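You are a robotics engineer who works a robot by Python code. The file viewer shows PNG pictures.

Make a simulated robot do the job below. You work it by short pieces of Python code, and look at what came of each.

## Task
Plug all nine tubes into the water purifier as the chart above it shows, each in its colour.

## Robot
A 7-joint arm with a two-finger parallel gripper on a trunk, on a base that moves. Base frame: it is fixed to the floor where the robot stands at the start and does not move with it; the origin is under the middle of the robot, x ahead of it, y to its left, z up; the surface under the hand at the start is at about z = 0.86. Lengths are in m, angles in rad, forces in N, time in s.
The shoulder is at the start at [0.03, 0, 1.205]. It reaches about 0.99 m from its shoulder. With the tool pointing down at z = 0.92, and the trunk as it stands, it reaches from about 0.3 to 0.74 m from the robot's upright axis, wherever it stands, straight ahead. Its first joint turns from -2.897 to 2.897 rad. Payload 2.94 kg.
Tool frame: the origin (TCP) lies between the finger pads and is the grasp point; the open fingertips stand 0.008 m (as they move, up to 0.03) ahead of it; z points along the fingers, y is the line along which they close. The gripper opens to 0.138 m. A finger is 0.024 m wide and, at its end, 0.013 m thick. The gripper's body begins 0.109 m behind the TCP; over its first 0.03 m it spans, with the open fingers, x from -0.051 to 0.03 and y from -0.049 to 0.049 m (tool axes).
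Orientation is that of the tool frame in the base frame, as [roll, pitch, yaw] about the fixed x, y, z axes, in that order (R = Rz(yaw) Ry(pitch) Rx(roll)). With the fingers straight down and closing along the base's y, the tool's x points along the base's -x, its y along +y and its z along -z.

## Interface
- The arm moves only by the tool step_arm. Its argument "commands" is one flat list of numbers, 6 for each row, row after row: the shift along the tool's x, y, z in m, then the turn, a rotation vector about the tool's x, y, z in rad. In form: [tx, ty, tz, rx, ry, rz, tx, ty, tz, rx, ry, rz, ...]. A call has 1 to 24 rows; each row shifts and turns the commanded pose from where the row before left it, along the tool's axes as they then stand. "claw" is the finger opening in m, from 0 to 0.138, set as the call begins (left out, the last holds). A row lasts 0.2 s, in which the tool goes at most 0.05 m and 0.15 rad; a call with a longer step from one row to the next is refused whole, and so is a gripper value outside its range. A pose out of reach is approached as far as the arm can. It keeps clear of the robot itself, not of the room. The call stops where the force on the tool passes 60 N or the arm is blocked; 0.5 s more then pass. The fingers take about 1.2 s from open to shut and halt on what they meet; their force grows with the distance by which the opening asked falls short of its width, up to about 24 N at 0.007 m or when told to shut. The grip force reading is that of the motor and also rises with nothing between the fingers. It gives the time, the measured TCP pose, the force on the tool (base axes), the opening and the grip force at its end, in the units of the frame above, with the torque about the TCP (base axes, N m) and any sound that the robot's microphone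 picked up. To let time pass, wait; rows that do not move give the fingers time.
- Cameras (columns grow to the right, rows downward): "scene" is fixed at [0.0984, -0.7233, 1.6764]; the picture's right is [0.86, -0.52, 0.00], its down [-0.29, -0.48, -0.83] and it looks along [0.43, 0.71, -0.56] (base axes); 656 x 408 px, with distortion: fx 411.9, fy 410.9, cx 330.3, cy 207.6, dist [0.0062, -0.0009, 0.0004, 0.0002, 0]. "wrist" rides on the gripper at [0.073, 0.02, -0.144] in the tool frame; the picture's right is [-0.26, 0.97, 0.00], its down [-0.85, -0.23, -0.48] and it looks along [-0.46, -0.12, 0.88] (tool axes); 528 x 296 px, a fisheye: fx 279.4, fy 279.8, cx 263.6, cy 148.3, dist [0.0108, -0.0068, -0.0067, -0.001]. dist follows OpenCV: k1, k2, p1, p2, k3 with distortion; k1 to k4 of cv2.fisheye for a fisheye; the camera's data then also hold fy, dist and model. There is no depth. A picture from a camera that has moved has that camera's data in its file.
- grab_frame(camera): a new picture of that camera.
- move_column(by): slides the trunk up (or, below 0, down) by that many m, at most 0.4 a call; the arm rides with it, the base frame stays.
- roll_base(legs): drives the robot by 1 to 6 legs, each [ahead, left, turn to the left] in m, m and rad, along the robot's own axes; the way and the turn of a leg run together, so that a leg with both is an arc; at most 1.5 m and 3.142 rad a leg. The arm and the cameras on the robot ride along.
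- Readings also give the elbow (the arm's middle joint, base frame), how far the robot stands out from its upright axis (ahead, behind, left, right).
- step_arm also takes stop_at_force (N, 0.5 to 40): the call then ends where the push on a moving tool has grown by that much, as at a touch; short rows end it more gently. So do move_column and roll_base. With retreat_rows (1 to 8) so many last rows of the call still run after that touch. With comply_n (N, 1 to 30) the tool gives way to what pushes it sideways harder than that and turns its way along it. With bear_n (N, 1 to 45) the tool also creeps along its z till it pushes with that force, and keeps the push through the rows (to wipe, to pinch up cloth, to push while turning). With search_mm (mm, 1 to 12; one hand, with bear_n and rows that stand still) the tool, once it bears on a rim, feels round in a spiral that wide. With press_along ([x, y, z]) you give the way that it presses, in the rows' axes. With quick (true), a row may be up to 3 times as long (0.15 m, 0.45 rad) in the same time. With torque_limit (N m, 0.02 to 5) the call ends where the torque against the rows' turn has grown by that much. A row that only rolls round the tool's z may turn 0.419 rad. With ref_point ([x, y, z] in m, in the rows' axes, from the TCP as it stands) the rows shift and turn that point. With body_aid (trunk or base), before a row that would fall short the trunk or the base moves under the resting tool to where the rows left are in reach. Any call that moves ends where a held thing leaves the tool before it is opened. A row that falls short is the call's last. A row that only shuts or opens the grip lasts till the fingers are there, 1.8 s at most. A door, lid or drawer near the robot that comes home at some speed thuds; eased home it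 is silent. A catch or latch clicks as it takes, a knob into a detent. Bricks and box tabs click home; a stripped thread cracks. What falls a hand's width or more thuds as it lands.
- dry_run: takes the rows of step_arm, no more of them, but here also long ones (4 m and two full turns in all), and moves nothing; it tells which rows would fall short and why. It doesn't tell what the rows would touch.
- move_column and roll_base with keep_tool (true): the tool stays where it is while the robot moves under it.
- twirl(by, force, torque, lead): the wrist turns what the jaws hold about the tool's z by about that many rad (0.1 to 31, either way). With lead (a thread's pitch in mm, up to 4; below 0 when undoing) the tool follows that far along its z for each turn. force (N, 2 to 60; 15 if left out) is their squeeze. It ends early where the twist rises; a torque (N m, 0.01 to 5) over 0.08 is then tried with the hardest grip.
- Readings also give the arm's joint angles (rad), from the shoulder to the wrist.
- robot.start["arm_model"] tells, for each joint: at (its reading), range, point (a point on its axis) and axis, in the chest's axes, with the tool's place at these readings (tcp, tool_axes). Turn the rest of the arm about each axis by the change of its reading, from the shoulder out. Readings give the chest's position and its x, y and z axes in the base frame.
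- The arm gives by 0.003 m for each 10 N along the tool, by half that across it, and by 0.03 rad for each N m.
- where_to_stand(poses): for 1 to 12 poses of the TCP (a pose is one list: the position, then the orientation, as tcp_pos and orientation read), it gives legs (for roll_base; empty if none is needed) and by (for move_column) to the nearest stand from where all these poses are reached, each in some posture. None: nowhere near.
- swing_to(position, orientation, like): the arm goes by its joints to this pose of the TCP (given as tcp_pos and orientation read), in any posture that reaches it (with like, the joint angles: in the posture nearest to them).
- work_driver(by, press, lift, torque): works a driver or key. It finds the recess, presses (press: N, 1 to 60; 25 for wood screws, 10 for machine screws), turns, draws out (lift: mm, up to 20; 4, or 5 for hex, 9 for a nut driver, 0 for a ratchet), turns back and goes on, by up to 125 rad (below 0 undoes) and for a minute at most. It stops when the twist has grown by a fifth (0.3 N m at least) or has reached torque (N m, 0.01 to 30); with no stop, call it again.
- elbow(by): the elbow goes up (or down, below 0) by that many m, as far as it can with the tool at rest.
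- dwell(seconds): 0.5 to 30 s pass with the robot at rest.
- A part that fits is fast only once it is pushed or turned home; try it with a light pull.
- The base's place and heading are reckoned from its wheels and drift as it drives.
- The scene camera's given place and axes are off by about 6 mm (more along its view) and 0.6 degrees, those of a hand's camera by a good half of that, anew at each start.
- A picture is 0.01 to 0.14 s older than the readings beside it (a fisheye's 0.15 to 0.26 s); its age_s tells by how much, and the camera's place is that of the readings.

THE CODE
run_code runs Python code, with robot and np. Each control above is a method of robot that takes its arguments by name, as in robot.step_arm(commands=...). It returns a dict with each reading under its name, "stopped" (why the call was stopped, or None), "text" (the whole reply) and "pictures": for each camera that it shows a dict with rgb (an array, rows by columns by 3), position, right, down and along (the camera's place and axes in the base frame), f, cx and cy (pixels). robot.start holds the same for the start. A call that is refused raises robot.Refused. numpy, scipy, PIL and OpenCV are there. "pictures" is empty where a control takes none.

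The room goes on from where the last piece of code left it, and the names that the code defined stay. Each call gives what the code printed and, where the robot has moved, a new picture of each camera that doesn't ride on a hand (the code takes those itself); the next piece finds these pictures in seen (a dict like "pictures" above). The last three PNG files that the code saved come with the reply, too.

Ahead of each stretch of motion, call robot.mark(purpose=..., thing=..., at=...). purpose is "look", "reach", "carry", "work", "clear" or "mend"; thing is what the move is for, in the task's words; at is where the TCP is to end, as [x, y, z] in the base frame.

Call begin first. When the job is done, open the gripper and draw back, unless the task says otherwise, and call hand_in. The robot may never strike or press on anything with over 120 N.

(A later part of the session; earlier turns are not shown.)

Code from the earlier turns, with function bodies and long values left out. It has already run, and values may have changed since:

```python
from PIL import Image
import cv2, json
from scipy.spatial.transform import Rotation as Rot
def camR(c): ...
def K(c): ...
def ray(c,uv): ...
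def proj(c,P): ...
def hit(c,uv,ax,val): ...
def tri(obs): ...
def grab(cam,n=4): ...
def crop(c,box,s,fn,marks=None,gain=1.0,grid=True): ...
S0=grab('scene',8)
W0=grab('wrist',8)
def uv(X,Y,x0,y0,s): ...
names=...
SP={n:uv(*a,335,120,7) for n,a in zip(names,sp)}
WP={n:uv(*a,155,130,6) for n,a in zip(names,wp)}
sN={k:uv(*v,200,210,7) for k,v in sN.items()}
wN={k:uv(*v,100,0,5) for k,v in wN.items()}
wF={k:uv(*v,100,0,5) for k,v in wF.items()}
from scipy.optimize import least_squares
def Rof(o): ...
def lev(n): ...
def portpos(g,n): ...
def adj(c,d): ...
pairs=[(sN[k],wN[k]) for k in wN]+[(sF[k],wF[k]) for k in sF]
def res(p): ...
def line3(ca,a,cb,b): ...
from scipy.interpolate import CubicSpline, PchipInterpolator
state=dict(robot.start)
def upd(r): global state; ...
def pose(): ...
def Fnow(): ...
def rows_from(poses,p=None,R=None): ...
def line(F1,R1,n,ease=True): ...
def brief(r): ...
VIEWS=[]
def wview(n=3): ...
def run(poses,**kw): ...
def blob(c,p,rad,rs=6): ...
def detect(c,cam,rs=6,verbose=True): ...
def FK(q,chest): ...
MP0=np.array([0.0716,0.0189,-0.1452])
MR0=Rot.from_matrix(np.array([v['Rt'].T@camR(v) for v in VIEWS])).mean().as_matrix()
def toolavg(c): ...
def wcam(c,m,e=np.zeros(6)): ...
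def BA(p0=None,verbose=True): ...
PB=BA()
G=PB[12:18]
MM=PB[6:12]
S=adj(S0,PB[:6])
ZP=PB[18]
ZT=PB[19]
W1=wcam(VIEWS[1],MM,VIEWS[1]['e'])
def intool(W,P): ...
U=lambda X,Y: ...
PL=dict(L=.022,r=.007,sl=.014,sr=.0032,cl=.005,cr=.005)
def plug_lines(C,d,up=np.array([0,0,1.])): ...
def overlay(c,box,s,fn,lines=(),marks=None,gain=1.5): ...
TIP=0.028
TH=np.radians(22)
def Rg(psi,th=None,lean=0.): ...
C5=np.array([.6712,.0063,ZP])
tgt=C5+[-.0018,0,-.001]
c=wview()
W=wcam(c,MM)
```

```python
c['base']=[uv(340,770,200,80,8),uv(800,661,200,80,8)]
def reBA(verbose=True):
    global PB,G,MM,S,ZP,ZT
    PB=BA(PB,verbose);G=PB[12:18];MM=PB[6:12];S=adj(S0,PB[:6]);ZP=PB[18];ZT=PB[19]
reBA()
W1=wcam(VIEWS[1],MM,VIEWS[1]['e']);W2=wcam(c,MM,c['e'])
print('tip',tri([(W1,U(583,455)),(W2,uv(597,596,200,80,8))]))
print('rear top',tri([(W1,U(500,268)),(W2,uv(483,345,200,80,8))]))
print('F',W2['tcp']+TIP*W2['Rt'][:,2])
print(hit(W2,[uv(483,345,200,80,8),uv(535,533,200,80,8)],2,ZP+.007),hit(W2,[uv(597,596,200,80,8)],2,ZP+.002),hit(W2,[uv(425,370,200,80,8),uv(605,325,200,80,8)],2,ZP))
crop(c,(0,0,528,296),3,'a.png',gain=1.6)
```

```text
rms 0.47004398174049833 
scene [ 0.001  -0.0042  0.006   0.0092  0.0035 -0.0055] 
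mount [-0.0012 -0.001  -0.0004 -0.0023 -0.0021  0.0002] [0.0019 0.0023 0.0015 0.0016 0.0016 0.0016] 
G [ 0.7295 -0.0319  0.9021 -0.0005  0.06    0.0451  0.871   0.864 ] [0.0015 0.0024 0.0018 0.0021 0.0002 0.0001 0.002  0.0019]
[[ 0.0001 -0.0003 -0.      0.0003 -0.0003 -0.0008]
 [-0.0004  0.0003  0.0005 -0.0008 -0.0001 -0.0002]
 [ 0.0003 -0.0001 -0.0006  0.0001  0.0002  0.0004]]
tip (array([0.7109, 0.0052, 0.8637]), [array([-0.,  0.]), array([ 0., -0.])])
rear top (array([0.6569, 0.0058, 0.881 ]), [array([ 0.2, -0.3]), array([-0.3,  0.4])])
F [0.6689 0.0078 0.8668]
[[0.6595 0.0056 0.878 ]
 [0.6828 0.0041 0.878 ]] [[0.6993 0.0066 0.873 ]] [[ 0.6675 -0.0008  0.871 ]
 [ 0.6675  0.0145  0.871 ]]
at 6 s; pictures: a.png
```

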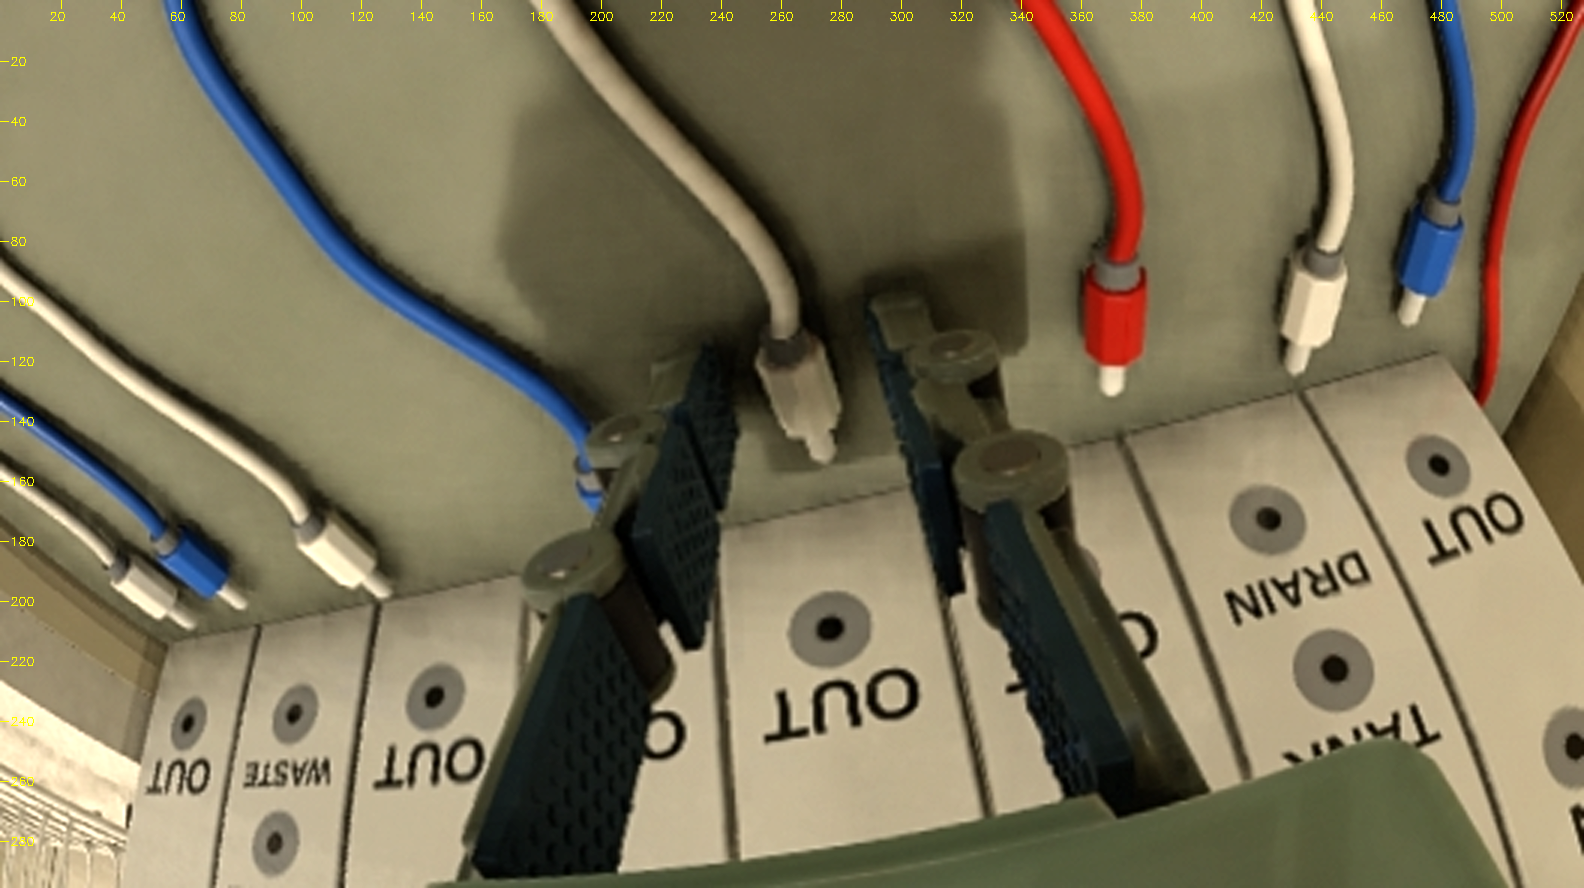

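```python
r=upd(robot.step_arm(commands=[0]*6,claw=0.0));brief(r)
c=wview();W=wcam(c,MM);c['ports']=detect(c,W,4,False);print({n:np.round(v-proj(W,portpos(G,n))[0],1) for n,v in c['ports'].items()})
crop(W,(200,80,340,200),8,'a.png',gain=1.8)
```

```text
t 6.3 stop: None | F [0.6692 0.0074 0.8675] o [3.141, 0.383, -3.141] f [-0.5, -0.3, -0.5] tq [0.02, 0.01, 0.02] open 0.0149 23.8 
  q [-0.171, 0.88, -0.213, 1.658, 0.555, 0.267, -0.447] elbow [0.3264, 0.0393, 1.4071] chest [-0.0, 0.0002, 1.2044]
  TEXT ['mean force: [-0.13, 0.08, 0.09]', "joints allow a turn about the tool's z of: [4.014, -4.014]"]
{'SED_OUT': array([ 1.2, -0.5]), 'TANK': array([ 1.4, -0.2]), 'DRAIN': array([ 1.4, -0.3]), 'CARB_OUT': array([ 0.9, -0.3]), 'MIN_OUT': array([ 0.5, -0.2]), 'LIM_OUT': array([-0.1, -0.1]), 'PURE': array([-0.1,  0.1]), 'WASTE': array([-0.3,  0.2]), 'LAMP_OUT': array([-0.3, -0. ])}
at 6 s; pictures: scene, a.png
```

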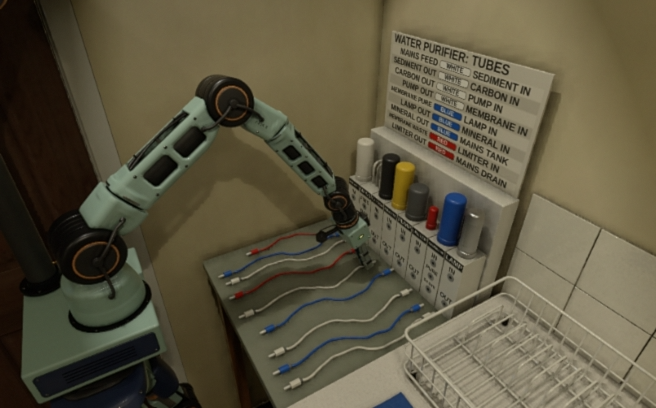

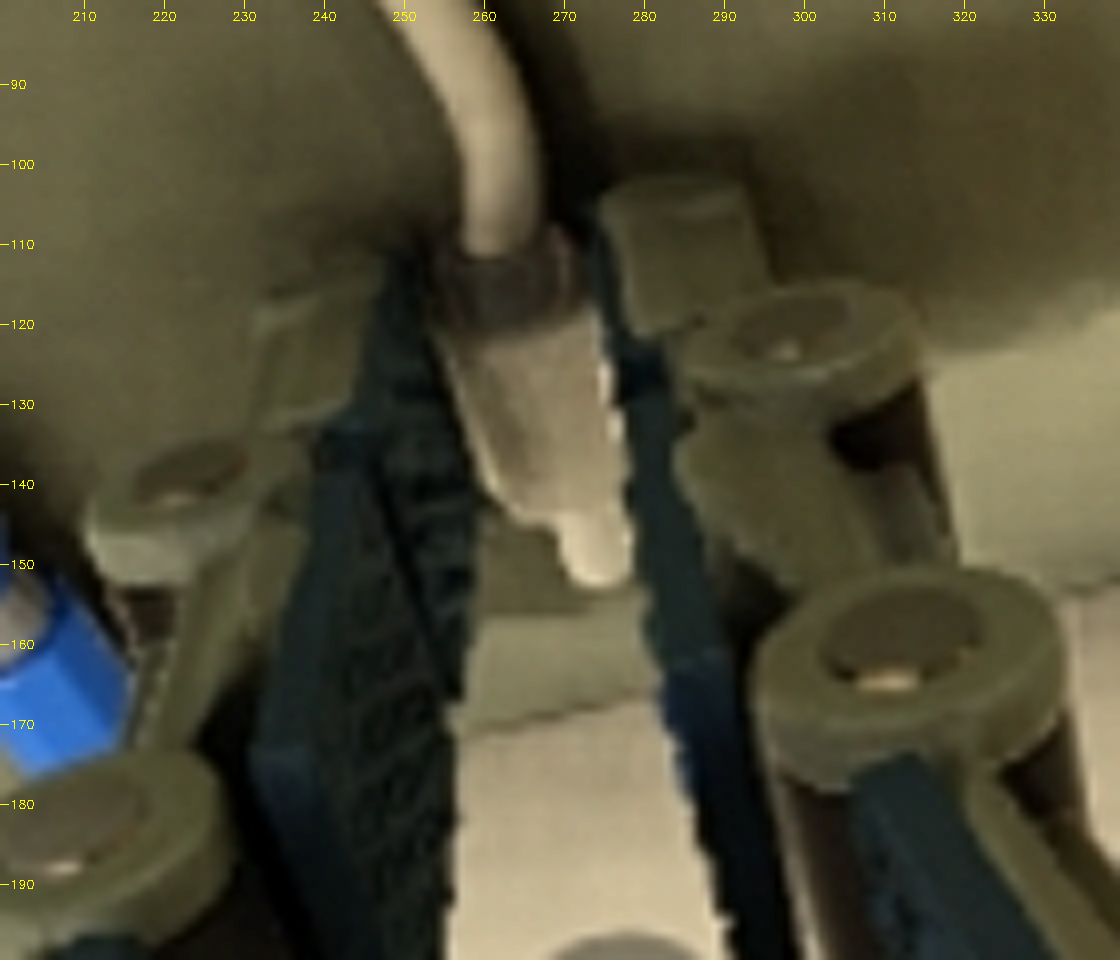

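```python
def loc(c,rs=4,verbose=True,drop=()):
    W=wcam(c,MM);d=detect(c,W,rs,False);d={n:v for n,v in d.items() if n not in drop and n not in DONE}
    e=np.zeros(6)
    for it in range(3):
        if not d: break
        ns=list(d);P=[portpos(G,n) for n in ns];Q=np.array([d[n] for n in ns])
        o=least_squares(lambda e:np.r_[((proj(wcam(c,MM,e),P)-Q)/.2).ravel(),e[:3]/.0007,e[3:]/.002],np.zeros(6),x_scale=1e-3,loss='soft_l1');e=o.x
        er=np.linalg.norm(proj(wcam(c,MM,e),P)-Q,axis=1)
        if er.max()<.7: break
        d={n:d[n] for n,x in zip(ns,er) if x<max(.7,er.max()*.8)}
    c['ports']=d;c['e']=e;W=wcam(c,MM,e)
    if verbose: print('loc',list(d),'e',e,'maxerr',er.max().round(2) if d else None)
    return W
DONE=set()
def path(W,wps,n=None,v=.035,w=.135):
    """smooth path of the fingertip point through wps [(F,R)], from the pose W (or the reading)"""
    p,R=(W['tcp'],W['Rt']) if W is not None else pose()
    Fs=[p+TIP*R[:,2]]+[np.array(a,float) for a,b in wps];Rs=[R]+[b for a,b in wps]
    rv=[Rot.from_matrix(Rs[i+1]@Rs[i].T).as_rotvec() for i in range(len(wps))]
    dt=[max(np.linalg.norm(Fs[i+1]-Fs[i])/v,np.linalg.norm(rv[i])/w,.8) for i in range(len(wps))]
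    T=np.r_[0,np.cumsum(dt)];sp=PchipInterpolator(T,np.array(Fs)) if len(T)>2 else (lambda t:Fs[0]+(Fs[1]-Fs[0])*t/T[1])
    n=n or max(2,int(np.ceil(T[-1]+1.5)))
    while True:
        wt=np.ones(n);wt[0]=wt[-1]=.45
        if n>5: wt[1]=wt[-2]=.85
        ts=np.cumsum(wt)/wt.sum()*T[-1];out=[]
        for t in ts:
            i=min(np.searchsorted(T,t-1e-9)-1,len(wps)-1);Q=Rot.from_rotvec(rv[i]*(t-T[i])/dt[i]).as_matrix()@Rs[i]
            out.append((sp(t)-TIP*Q[:,2],Q))
        rw=rows_from(out,p,R)
        if np.linalg.norm(rw[:,:3],axis=1).max()<.0495 and np.linalg.norm(rw[:,3:],axis=1).max()<.149: return rw
        n+=1
def go(rw,**kw):
    k=int(np.ceil(len(rw)/24));r=None
    for part in np.array_split(rw,k):
        r=upd(robot.step_arm(commands=part.ravel().tolist(),**kw))
        if r['stopped']: break
    brief(r);return r
def Fof(W): return W['tcp']+TIP*W['Rt'][:,2]
ZP=ZT+.0077
W=loc(c);Wg=W
E=hit(W,[uv(600,587,200,80,8)],2,ZP+.002)[0];Tt=intool(W,E-[0,0,.002]);print('tip',E,Tt,'F',Fof(W))
def Ftarget(port,gap,Tt,R): 
    return portpos(G,port)-[gap,0,0]-R@Tt+TIP*R[:,2]
R=Rg(0);Ft=Ftarget('CARB_OUT',.006,Tt,R);print(Ft)
robot.mark(purpose='carry',thing='white tube to CARBON OUT',at=(Ft-TIP*R[:,2]).tolist())
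r=go(path(W,[(Fof(W)+[.002,.01,.027],R),(Ft,R)],v=.015))
c=wview();W=loc(c)
T=W['tcp']+W['Rt']@Tt;print('tip-port',T-portpos(G,'CARB_OUT'))
crop(W,(200,80,340,200),8,'a.png',gain=1.8,marks=proj(W,[T,portpos(G,'CARB_OUT')]))
S1=grab('scene',3); crop(S1,(210,170,440,350),5,'b.png',gain=1.3)
```

```text
loc ['SED_OUT', 'TANK', 'DRAIN', 'CARB_OUT', 'MIN_OUT', 'LIM_OUT', 'PURE', 'WASTE', 'LAMP_OUT'] e [ 0.001  -0.0005 -0.0005 -0.0004  0.0002 -0.0009] maxerr 0.25
tip [0.6979 0.0069 0.8737] [-0.0282 -0.0006  0.0341] F [0.6695 0.0075 0.8668]
[0.6952 0.0587 0.8972]
t 8.2 stop: None | F [0.6948 0.0597 0.8972] o [3.141, 0.383, -3.141] f [0.4, 0.8, -0.4] tq [0.01, -0.01, 0.0] open 0.0149 24.0 
  q [-0.335, 0.892, -0.332, 1.543, 0.522, 0.394, -0.281] elbow [0.319, 0.0898, 1.4062] chest [0.0001, 0.0002, 1.2044]
  TEXT ["joints allow a turn about the tool's z of: [3.665, -3.84]"]
loc ['SED_IN', 'SED_OUT', 'TANK', 'DRAIN', 'CARB_IN', 'PUMP_OUT', 'LIM_OUT', 'MEM_IN', 'PURE', 'WASTE'] e [ 0.0001 -0.001   0.0007 -0.0005  0.0001 -0.001 ] maxerr 0.37
tip-port [-0.0066 -0.0001  0.0009]
at 8 s; pictures: scene, a.png, b.png
```

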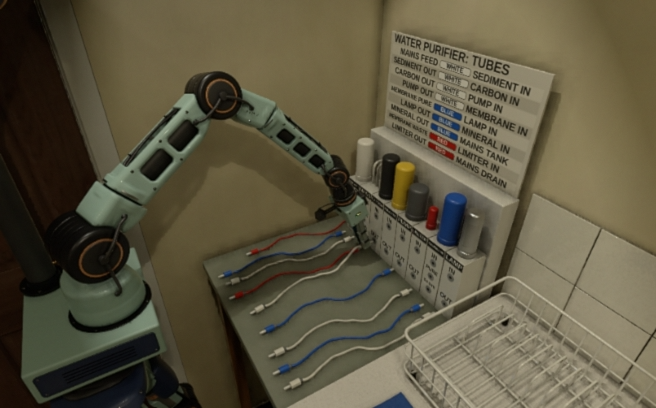

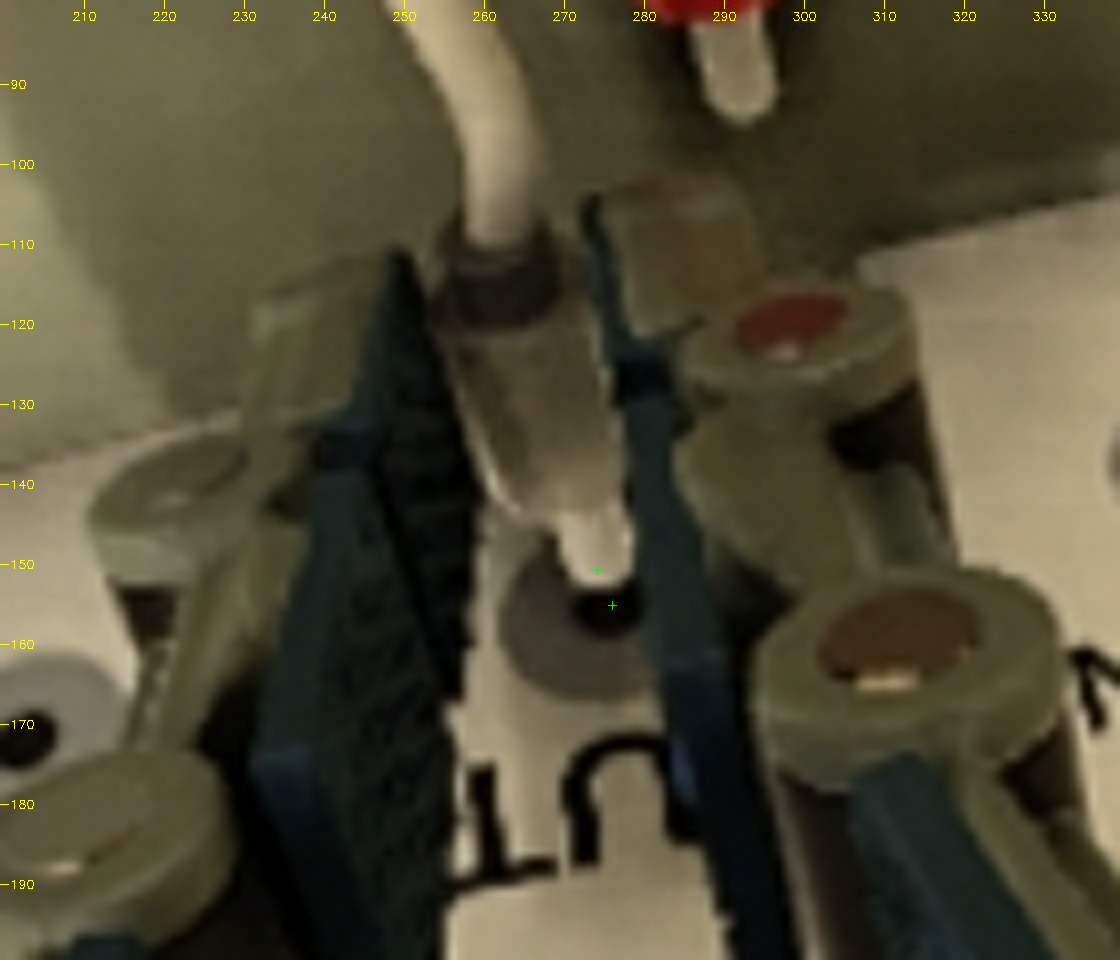

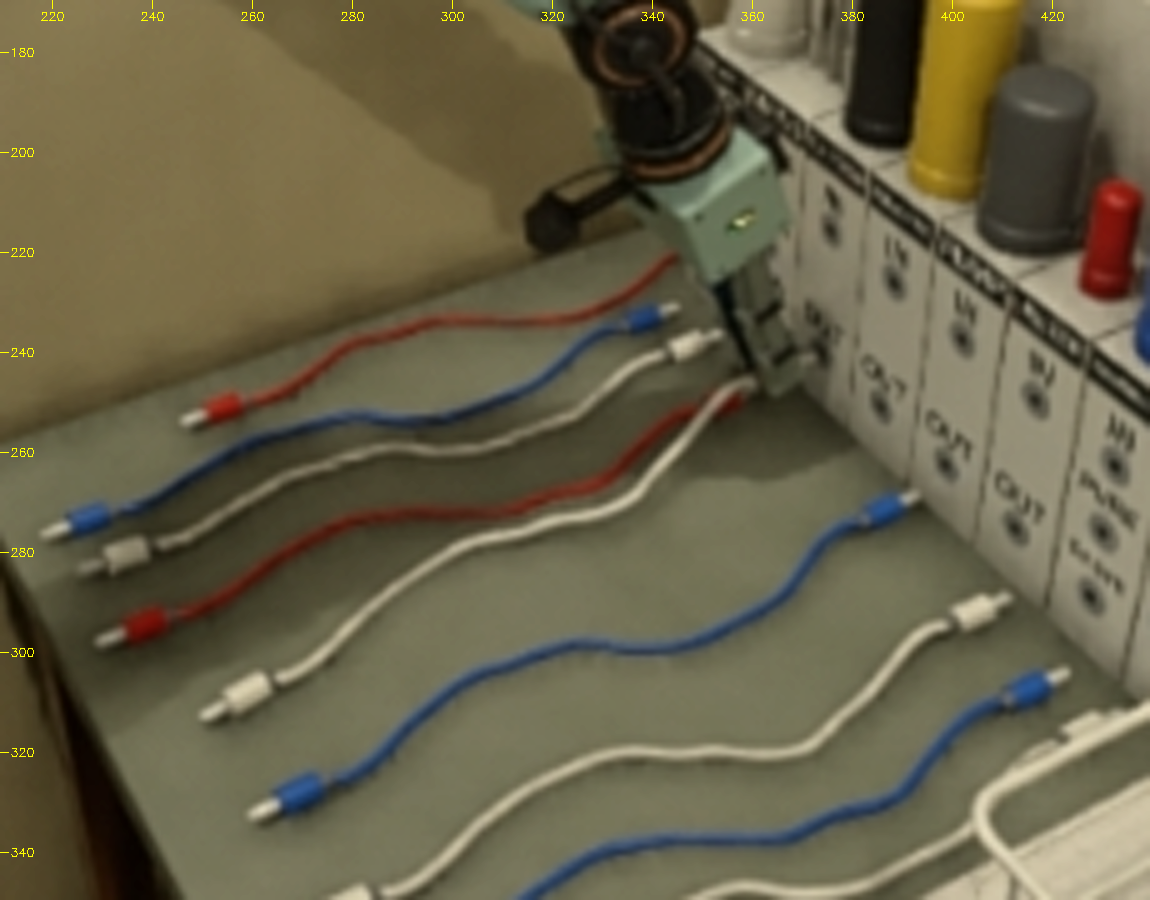

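```python
def shift(W,ds):
    R=W['Rt'] if W is not None else pose()[1]
    return np.array([np.r_[R.T@np.array(d,float),0,0,0] for d in ds])
robot.mark(purpose='work',thing='white tube into CARBON OUT',at=(Ft+[.021,0,0]-TIP*R[:,2]).tolist())
F0=Fnow()
r=go(shift(W,[(.003,0,-.0008)]+[(.003,0,0)]*6),stop_at_force=6);print(Fnow()-F0)
c=wview();W=loc(c);T=W['tcp']+W['Rt']@Tt;print('tip-port',T-portpos(G,'CARB_OUT'))
crop(W,(220,90,320,180),8,'a.png',gain=1.8,marks=proj(W,[T,portpos(G,'CARB_OUT')]))
```

```text
t 9.5 stop: stopped in row 4: the force on the tool changed by as much as was asked; the commanded pose now lies on the row's line, as far along as the tool got | F [0.6992 0.0591 0.8973] o [3.14, 0.38, 3.14] f [-0.6, -1.7, -0.4] tq [-0.01, -0.01, -0.02] open 0.0149 23.7 
  q [-0.33, 0.904, -0.33, 1.52, 0.52, 0.407, -0.276] elbow [0.3213, 0.0848, 1.4037] chest [-0.0, 0.0002, 1.2044]
  TEXT ["joints allow a turn about the tool's z of: [3.665, -3.84]", "stopped in row 4: the force on the tool changed by as much as was asked; the commanded pose now lies on the row's line, as far along as the tool got"]
[ 0.0044 -0.0006  0.0001]
loc ['SED_IN', 'SED_OUT', 'TANK', 'DRAIN', 'CARB_IN', 'MIN_OUT', 'PUMP_OUT', 'LIM_OUT', 'MEM_IN', 'PURE', 'WASTE'] e [ 0.0008  0.0003  0.     -0.0004 -0.0012 -0.    ] maxerr 0.48
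tip-port [-0.0016  0.0007 -0.0009]
at 10 s; pictures: scene, a.png
```

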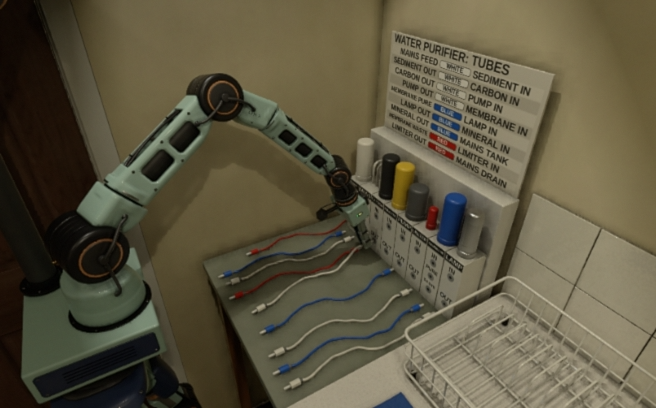

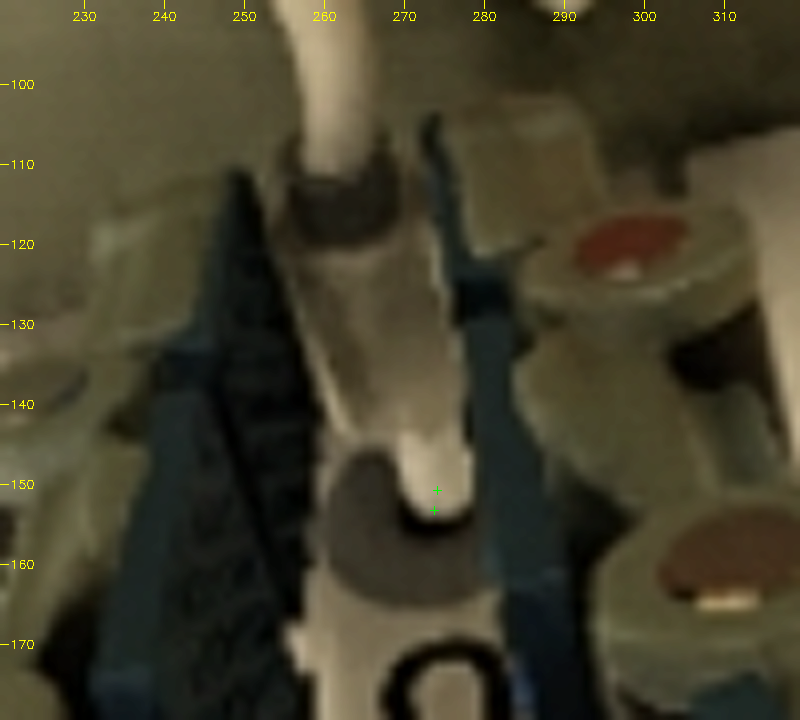

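```python
F0=Fnow();ax=(pose()[1].T@[1,0,0]).tolist()
r=upd(robot.step_arm(commands=[0]*12,bear_n=14,search_mm=3,press_along=ax));brief(r);print(Fnow()-F0)
c=wview();W=loc(c);T=W['tcp']+W['Rt']@Tt;print('tip-port',T-portpos(G,'CARB_OUT'))
crop(W,(220,90,320,180),8,'a.png',gain=1.8,marks=proj(W,[T,portpos(G,'CARB_OUT')]))
```

```text
t 15.8 stop: stopped in row 2: it sank and bears again, or is held from two sides; the commanded pose is now the measured one | F [0.7099 0.0589 0.8983] o [-3.13, 0.224, -3.141] f [-2.2, 0.4, 1.6] tq [0.03, 0.06, 0.0] open 0.0149 23.9 
  q [-0.328, 1.021, -0.403, 1.246, 0.456, 0.731, -0.168] elbow [0.3416, 0.0901, 1.3647] chest [-0.0004, 0.0002, 1.2045]
  TEXT ['mean force: [-8.58, -1.04, 1.57]', "joints allow a turn about the tool's z of: [3.491, -3.665]", 'the tool went since the first touch: [0.0108, -0.0003, 0.0018]', 'stopped in row 2: it sank and bears again, or is held from two sides; the commanded pose is now the measured one']
[ 0.0107 -0.0002  0.001 ]
loc ['SED_IN', 'SED_OUT', 'MIN_OUT', 'PUMP_IN', 'PUMP_OUT', 'LIM_IN', 'LIM_OUT', 'MEM_IN'] e [ 0.0006 -0.0006 -0.0006  0.0002 -0.001   0.0005] maxerr 0.14
tip-port [ 0.0095 -0.0007 -0.0046]
at 16 s; pictures: scene, a.png
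```

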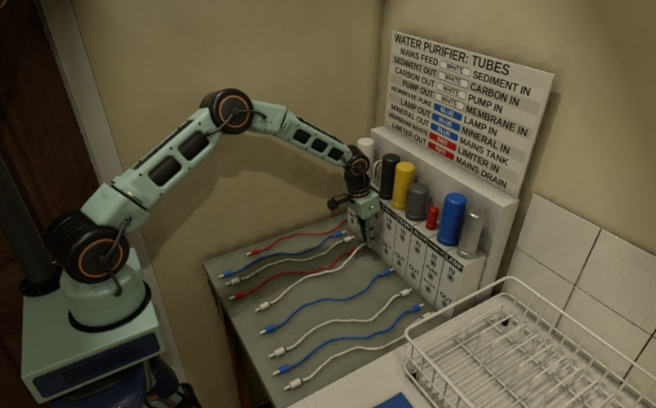

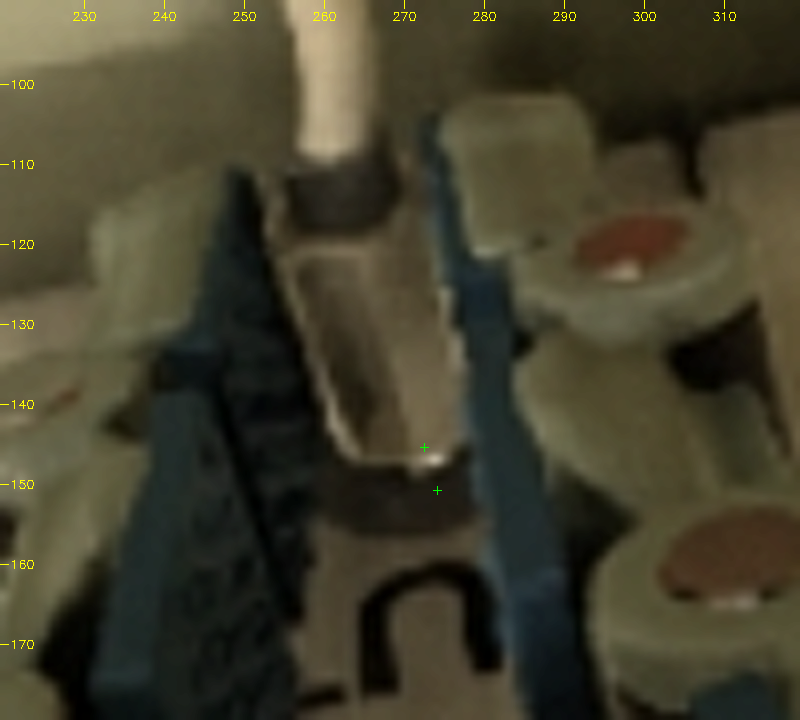

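```python
p,Rn=pose();piv=Fnow()+[-.002,0,.003];R=Rg(0);pt=Rn.T@(piv-p)
Fn=piv-R@pt+TIP*R[:,2]
robot.mark(purpose='mend',thing='white tube in CARBON OUT',at=(Fn-TIP*R[:,2]).tolist())
r=go(path(None,[(Fn,R)],n=3))
c=wview();W=loc(c);T=W['tcp']+W['Rt']@Tt;print('tip-port',T-portpos(G,'CARB_OUT'))
crop(W,(220,90,320,180),8,'a.png',gain=1.8,marks=proj(W,[T,portpos(G,'CARB_OUT')]))
```

```text
t 16.7 stop: None | F [0.7106 0.0591 0.8975] o [3.138, 0.385, 3.138] f [-4.1, 0.4, 2.6] tq [0.02, 0.06, 0.04] open 0.0149 24.1 
  q [-0.319, 0.927, -0.33, 1.475, 0.511, 0.426, -0.265] elbow [0.3263, 0.0887, 1.3958] chest [-0.0004, -0.0, 1.2044]
  TEXT ["joints allow a turn about the tool's z of: [3.665, -3.84]"]
loc ['SED_IN', 'SED_OUT', 'FEED', 'TANK', 'DRAIN', 'CARB_IN', 'MIN_OUT', 'PUMP_IN', 'PUMP_OUT', 'LIM_IN', 'LIM_OUT', 'MEM_IN', 'PURE', 'WASTE'] e [ 0.001  -0.0008 -0.0001 -0.0042  0.0081  0.0006] maxerr 0.57
tip-port [ 0.0097 -0.0007 -0.0009]
at 17 s; pictures: scene, a.png
```

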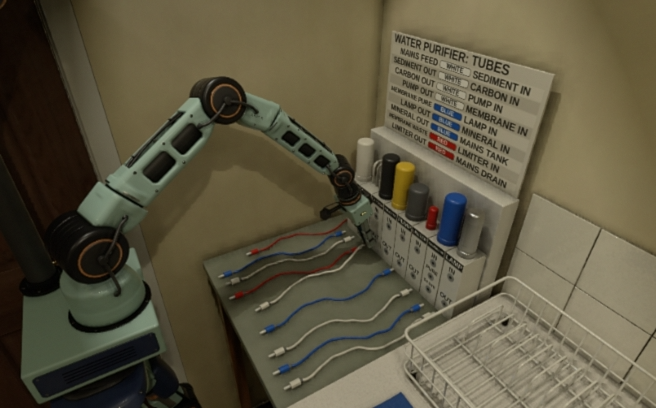

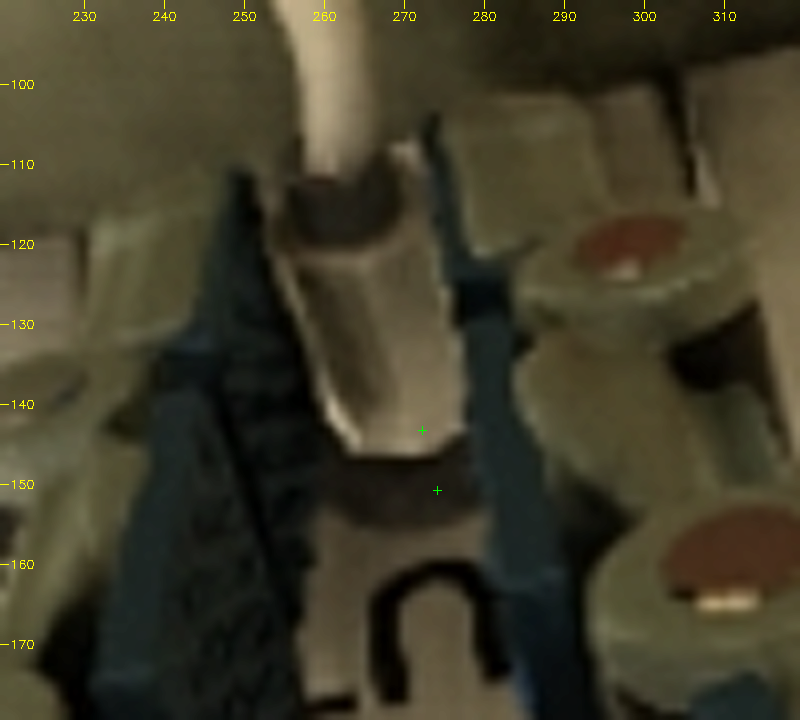

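```python
robot.mark(purpose='work',thing='white tube into CARBON OUT',at=(pose()[0]+[.005,0,0]).tolist())
F0=Fnow()
r=go(shift(None,[(.0015,0,0.0003)]+[(.0015,0,0)]*6),stop_at_force=20);print(Fnow()-F0)
c=wview();W=loc(c);T=W['tcp']+W['Rt']@Tt;print('tip-port',T-portpos(G,'CARB_OUT'))
crop(W,(220,90,320,180),8,'a.png',gain=1.8,marks=proj(W,[T,portpos(G,'CARB_OUT')]))
```

```text
t 18.6 stop: None | F [0.7177 0.0579 0.896 ] o [-3.139, 0.374, -3.141] f [-8.6, -0.4, -0.4] tq [-0.01, 0.26, -0.01] open 0.015 23.9 
  q [-0.325, 0.949, -0.346, 1.431, 0.503, 0.461, -0.244] elbow [0.3297, 0.0856, 1.3863] chest [-0.0008, 0.0001, 1.2052]
  TEXT ["joints allow a turn about the tool's z of: [3.665, -3.84]", 'heard: snap']
[ 0.0071 -0.0011 -0.0015]
loc ['SED_IN', 'SED_OUT', 'FEED', 'TANK', 'MIN_OUT', 'PUMP_IN', 'PUMP_OUT', 'LIM_IN', 'LIM_OUT', 'MEM_IN', 'WASTE'] e [-0.002  -0.0001  0.0002  0.0003  0.0015 -0.0008] maxerr 0.19
tip-port [ 0.0136 -0.0007 -0.0017]
at 19 s; pictures: scene, a.png
```

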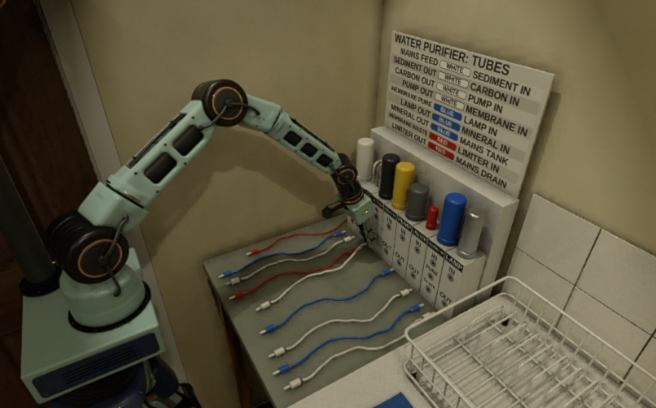

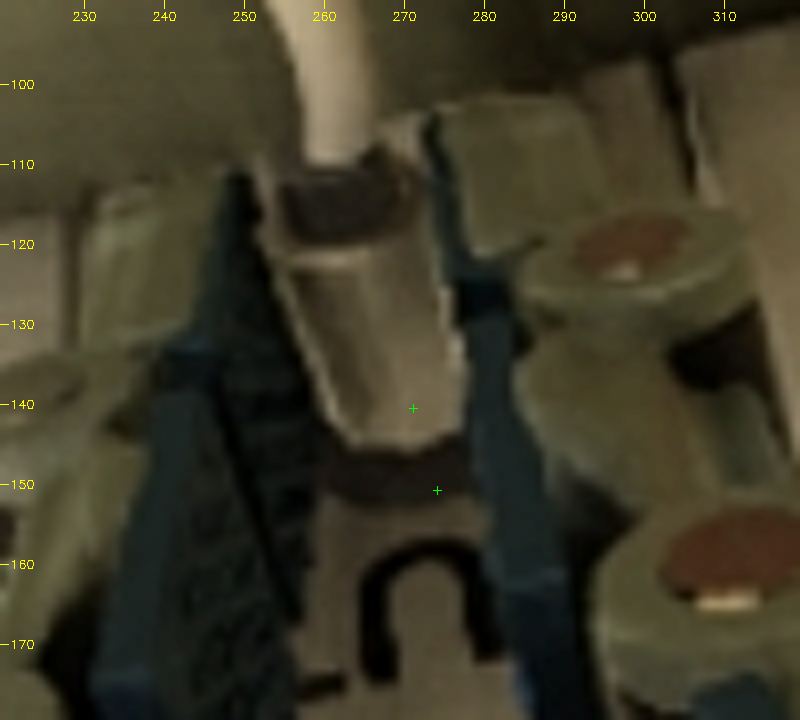

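```python
def wview(n=3):
    robot.grab_frame(camera='wrist');robot.grab_frame(camera='wrist')
    c=grab('wrist',n); c['tcp'],c['Rt']=pose(); c['opening']=state['opening']; VIEWS.append(c); return c
def gapinfo(port,Tt):
    c=wview();W=loc(c,verbose=False);T=W['tcp']+W['Rt']@Tt;print('tip-port',T-portpos(G,port),'e',c['e']);return W
W=gapinfo('CARB_OUT',Tt)
print(hit(W,[uv(400,452,220,90,8)],2,portpos(G,'CARB_OUT')[2]+.0075)-portpos(G,'CARB_OUT'))
r=go(shift(None,[(.0015,0,0)]*3),stop_at_force=10)
W=gapinfo('CARB_OUT',Tt);a=crop(W,(220,90,320,180),6,None,gain=1.8)
r=go(shift(None,[(-.002,0,0)]*5),stop_at_force=abs(r['contact_force'][0])+4)
W=gapinfo('CARB_OUT',Tt);b=crop(W,(220,90,320,180),6,None,gain=1.8)
Image.fromarray(np.hstack([a,b])).save('a.png')
```

```text
tip-port [ 0.0136 -0.0007 -0.0017] e [-0.002  -0.0001  0.0002  0.0003  0.0015 -0.0008]
[[-0.0034 -0.0012  0.0075]]
t 19.3 stop: None | F [0.7168 0.0597 0.8974] o [-3.141, 0.37, -3.142] f [-15.2, -0.1, 1.2] tq [-0.02, 0.35, -0.02] open 0.015 23.9 
  q [-0.323, 0.956, -0.347, 1.415, 0.499, 0.475, -0.241] elbow [0.3275, 0.0866, 1.3832] chest [-0.0014, -0.0004, 1.2058]
  TEXT ["joints allow a turn about the tool's z of: [3.665, -3.84]"]
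tip-port [ 0.0165 -0.0007 -0.0016] e [ 0.0007 -0.0018 -0.0005 -0.     -0.0035  0.0002]
t 20.6 stop: None | F [0.7169 0.0596 0.8972] o [-3.141, 0.39, -3.141] f [2.6, 0.4, -1.1] tq [0.03, 0.0, 0.02] open 0.015 23.6 
  q [-0.321, 0.939, -0.335, 1.452, 0.506, 0.429, -0.255] elbow [0.329, 0.0857, 1.3924] chest [0.001, 0.0009, 1.2049]
  TEXT ["joints allow a turn about the tool's z of: [3.665, -3.84]"]
tip-port [ 0.0168 -0.0007 -0.0013] e [ 0.0014 -0.0011 -0.0001 -0.0003  0.0008 -0.0009]
at 21 s; pictures: scene, a.png
```

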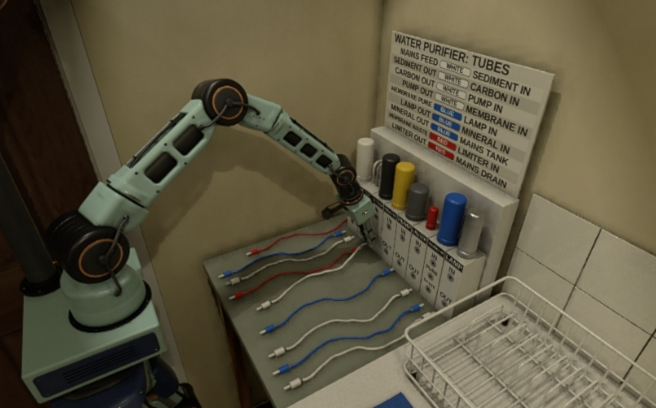

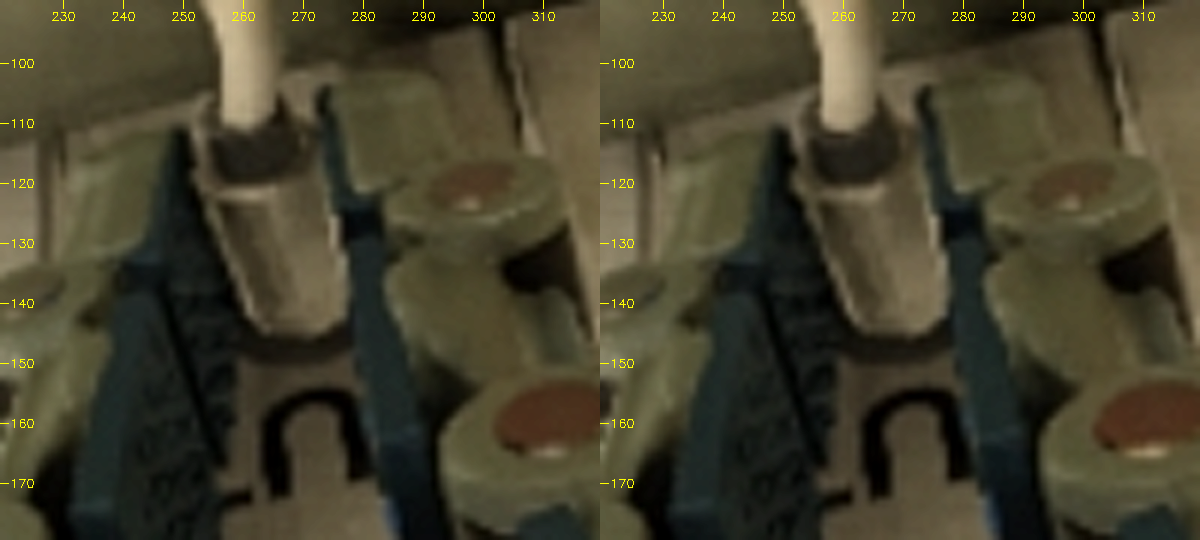

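```python
for v in VIEWS[7:8]: v['ports']={}
reBA();ZP=ZT+.0077
Wa=wcam(W0,MM,W0['e']);W1=wcam(VIEWS[1],MM,VIEWS[1]['e']);W2=wcam(VIEWS[2],MM,VIEWS[2]['e'])
print('wall',tri([(S,(242,163)),(Wa,(515,21.5))]),tri([(S,(265.5,197)),(Wa,(456,56.5))]))
for k in wF: print(k,hit(S,sN[k],2,ZP)[0],hit(Wa,wF[k],2,ZP)[0])
print(1,hit(S,sN[1],2,ZP)[0],hit(Wa,wN[1],2,ZP)[0])
# finger outline in the tool frame (rear side plane)
for nm,X,Y in[('tip in',600,205),('tip out',745,190),('knuckle1 c',795,320),('knuckle1 out',920,330),('knuckle2 c',900,635),('knuckle2 out',1062,650)]:
    d=ray(Wg,uv(X,Y,200,80,8))[0]@Wg['Rt'];o_=intool(Wg,Wg['position']);print(nm,o_+(.012-o_[0])/d[0]*d)
PL.update(sl=.016,r=.0075,cl=.004)
C2=np.array([.6722,.1757,ZP]);C3=np.array([.680,.138,ZP]);C4=np.array([.6712,.0815,ZP])
overlay(W2,(340,50,510,145),8,'a.png',plug_lines(C2,[1,0,0])+plug_lines(C3,[1,0,0])+plug_lines(C4,[1,0,0]))
S1=grab('scene',4); crop(S1,(200,170,440,400),5,'b.png',gain=1.3)
```

```text
rms 0.6282249343220307 
scene [ 0.0016 -0.0044  0.0059  0.0094  0.0028 -0.0063] 
mount [-0.0014 -0.0009 -0.0003 -0.0023 -0.0015 -0.0004] [0.0015 0.0023 0.0013 0.0008 0.0013 0.0012] 
G [ 0.7299 -0.0313  0.9021  0.0007  0.0601  0.0451  0.871   0.864 ] [0.0013 0.0023 0.0014 0.0017 0.0001 0.0001 0.0015 0.0015]
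[[-0.002   0.0005  0.0002  0.0004  0.0011 -0.0006]
 [-0.002   0.0005  0.0002  0.0004  0.0011 -0.0006]
 [ 0.0006 -0.0013 -0.0004  0.     -0.0022  0.0004]
 [ 0.0014 -0.0006 -0.     -0.0001  0.0008 -0.0004]]
wall (array([0.4144, 0.2667, 1.1549]), [array([-1.2, -0.4]), array([-1.5,  2.3])]) (array([0.4851, 0.2884, 1.0097]), [array([ 0.3, -0. ]), array([ 0.1, -0.7])])
2 [0.3059 0.176  0.8717] [0.6765 0.1762 0.8717]
3 [0.3139 0.1377 0.8717] [0.6846 0.1383 0.8717]
4 [0.3045 0.0812 0.8717] [0.6755 0.0813 0.8717]
5 [0.3034 0.007  0.8717] [0.6758 0.0066 0.8717]
6 [ 0.3289 -0.0643  0.8717] [ 0.7003 -0.0478  0.8717]
7 [ 0.3206 -0.1384  0.8717] [ 0.6937 -0.1375  0.8717]
8 [ 0.3102 -0.1837  0.8717] [ 0.6808 -0.1945  0.8717]
9 [ 0.3154 -0.2286  0.8717] [ 0.6891 -0.2302  0.8717]
1 [0.4093 0.2289 0.8717] [0.4095 0.2293 0.8717]
tip in [0.012  0.0092 0.0178]
tip out [0.012  0.0203 0.0132]
knuckle1 c [ 0.012   0.0211 -0.0126]
knuckle1 out [ 0.012   0.0284 -0.0186]
knuckle2 c [ 0.012   0.0217 -0.0526]
knuckle2 out [ 0.012   0.0289 -0.0573]
at 21 s; pictures: a.png, b.png
```

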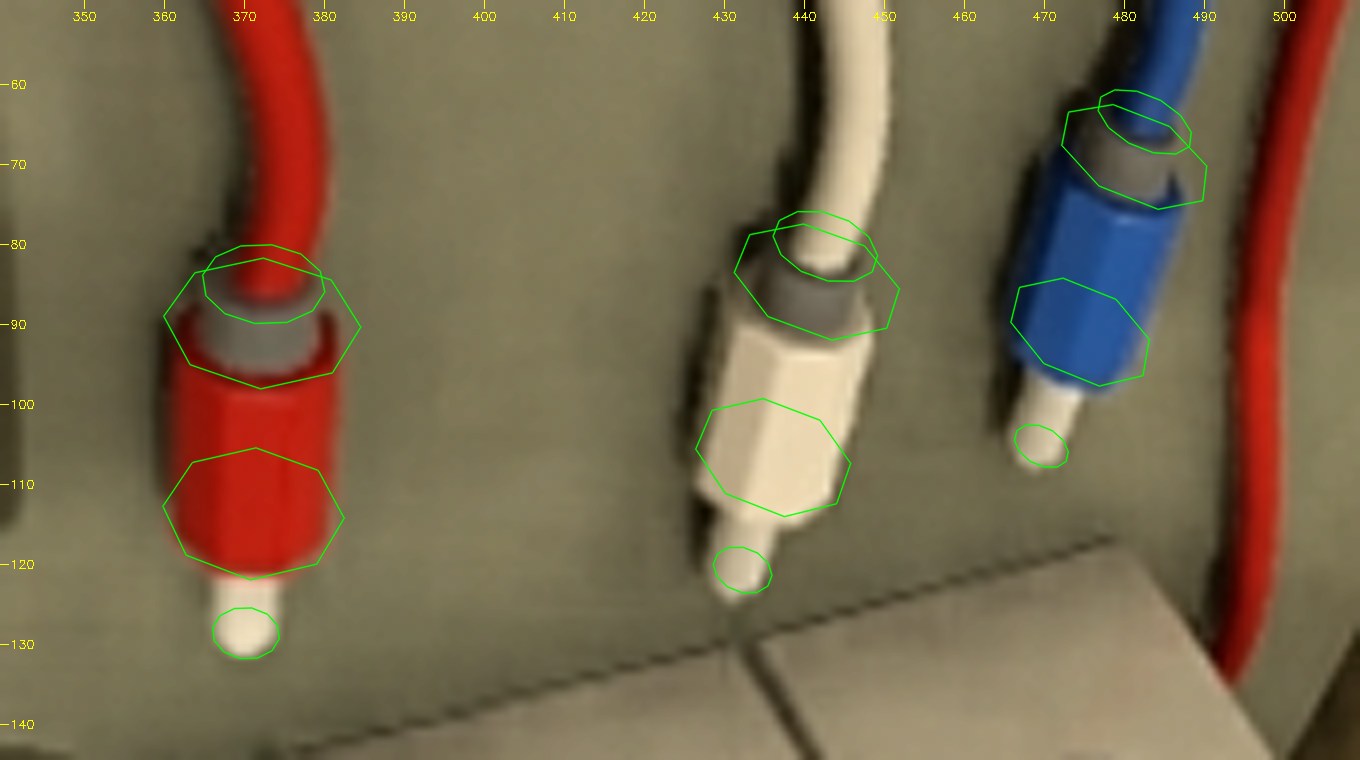

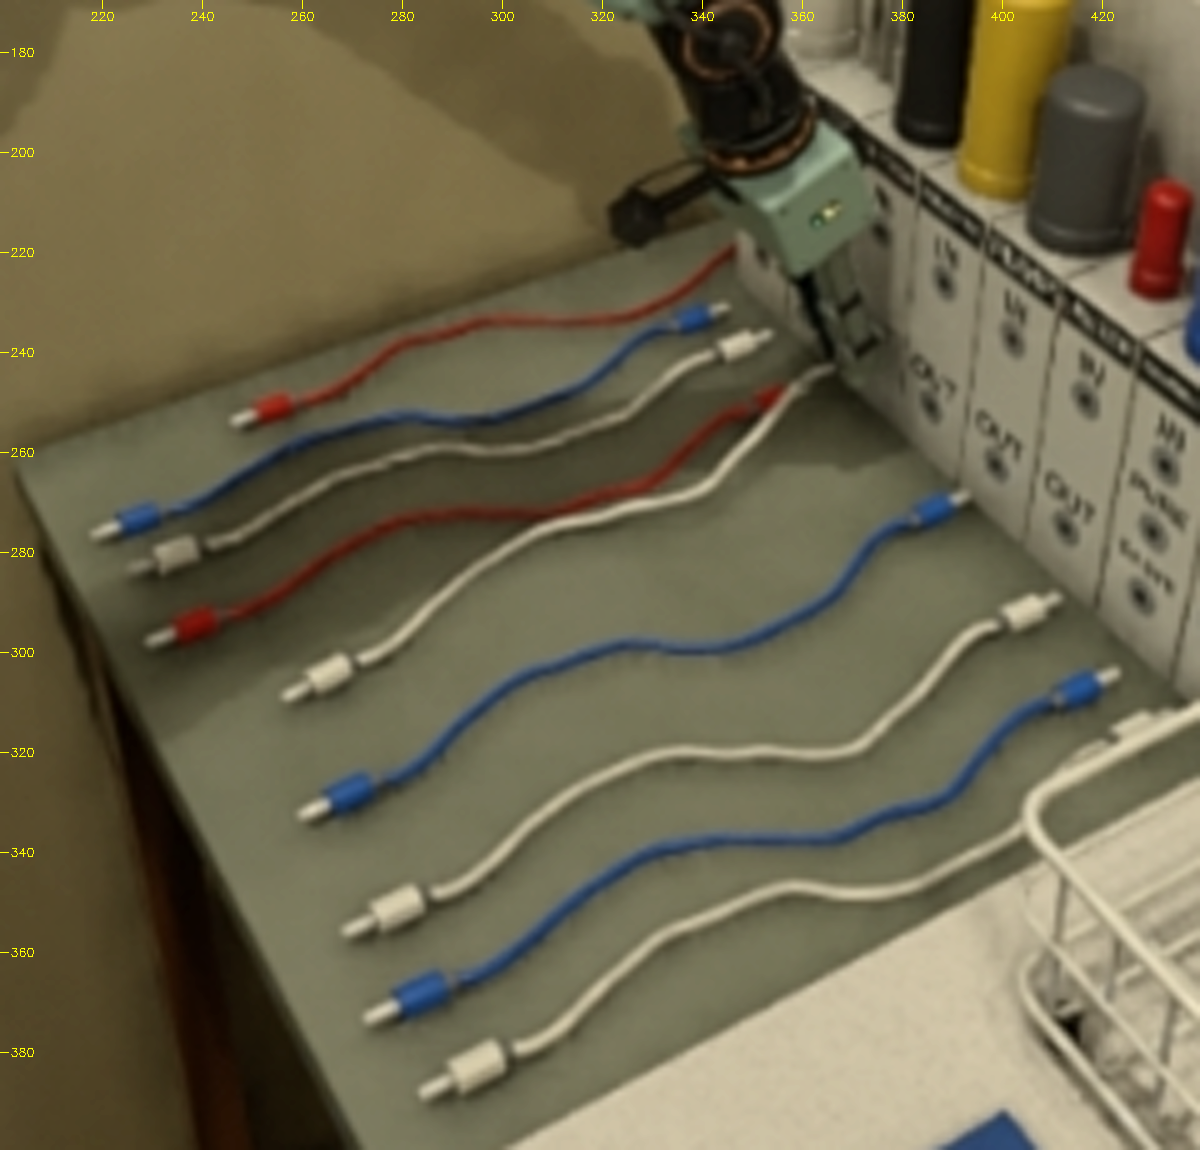

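```python
PL.update(sl=.0165,r=.007,cl=.004)
DONE.add('CARB_OUT')
FZ=0.8672
def Fgrasp(C,psi):
    d=np.array([np.cos(psi),np.sin(psi),0]);F=np.array(C,float)-.0018*d;F[2]=FZ+(C[2]-ZP);return F
def here():
    c=wview();return loc(c,verbose=False)
def leave(wps,claw,thing,back=.045,**kw):
    """open, draw back along the fingers, and go on through wps"""
    W=here();R=W['Rt'];F=Fof(W)
    rw=path(W,[(F-back*R[:,2],R)]+wps,**kw)
    k=0;s=0
    while s<back*.9 and k<len(rw): s+=np.linalg.norm(rw[k,:3]);k+=1
    robot.mark(purpose='clear',thing=thing[0],at=(W['tcp']-back*R[:,2]).tolist()) if len(wps)==0 else robot.mark(purpose='reach',thing=thing[1],at=(wps[-1][0]-TIP*wps[-1][1][:,2]).tolist())
    return go(np.vstack([np.zeros(6),rw]),claw=claw)
def showplug(W,C,psi,fn='a.png',half=(75,55),s=7,gain=1.6):
    q=proj(W,C)[0];return overlay(W,(q[0]-half[0],q[1]-half[1],q[0]+half[0],q[1]+half[1]),s,fn,plug_lines(np.array(C),[np.cos(psi),np.sin(psi),0]),gain=gain)
C2=np.array([.6728,.1757,ZP]);R=Rg(0);Fg=Fgrasp(C2,0)
r=leave([(Fg+[-.012,-.02,.07],R),(Fg-.022*R[:,2],R)],.028,('white tube','blue tube, far plug'))
W=here();print(Fof(W)-Fg,VIEWS[-1]['ports'].keys());showplug(W,C2,0);
```

```text
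t 23.1 stop: None | F [0.6595 0.1768 0.8904] o [3.141, 0.387, 3.141] f [0.4, 0.3, 0.6] tq [0.0, 0.0, -0.01] open 0.0278 0.1 
  q [-0.611, 0.904, -0.401, 1.588, 0.475, 0.361, -0.007] elbow [0.2852, 0.1643, 1.4024] chest [0.0003, -0.0, 1.2043]
  TEXT ["joints allow a turn about the tool's z of: [3.491, -4.189]"]
[-0.0119  0.0013  0.0219] dict_keys(['SED_OUT', 'MIN_OUT', 'PUMP_OUT', 'LIM_OUT', 'PURE'])
at 23 s; pictures: scene, a.png
```

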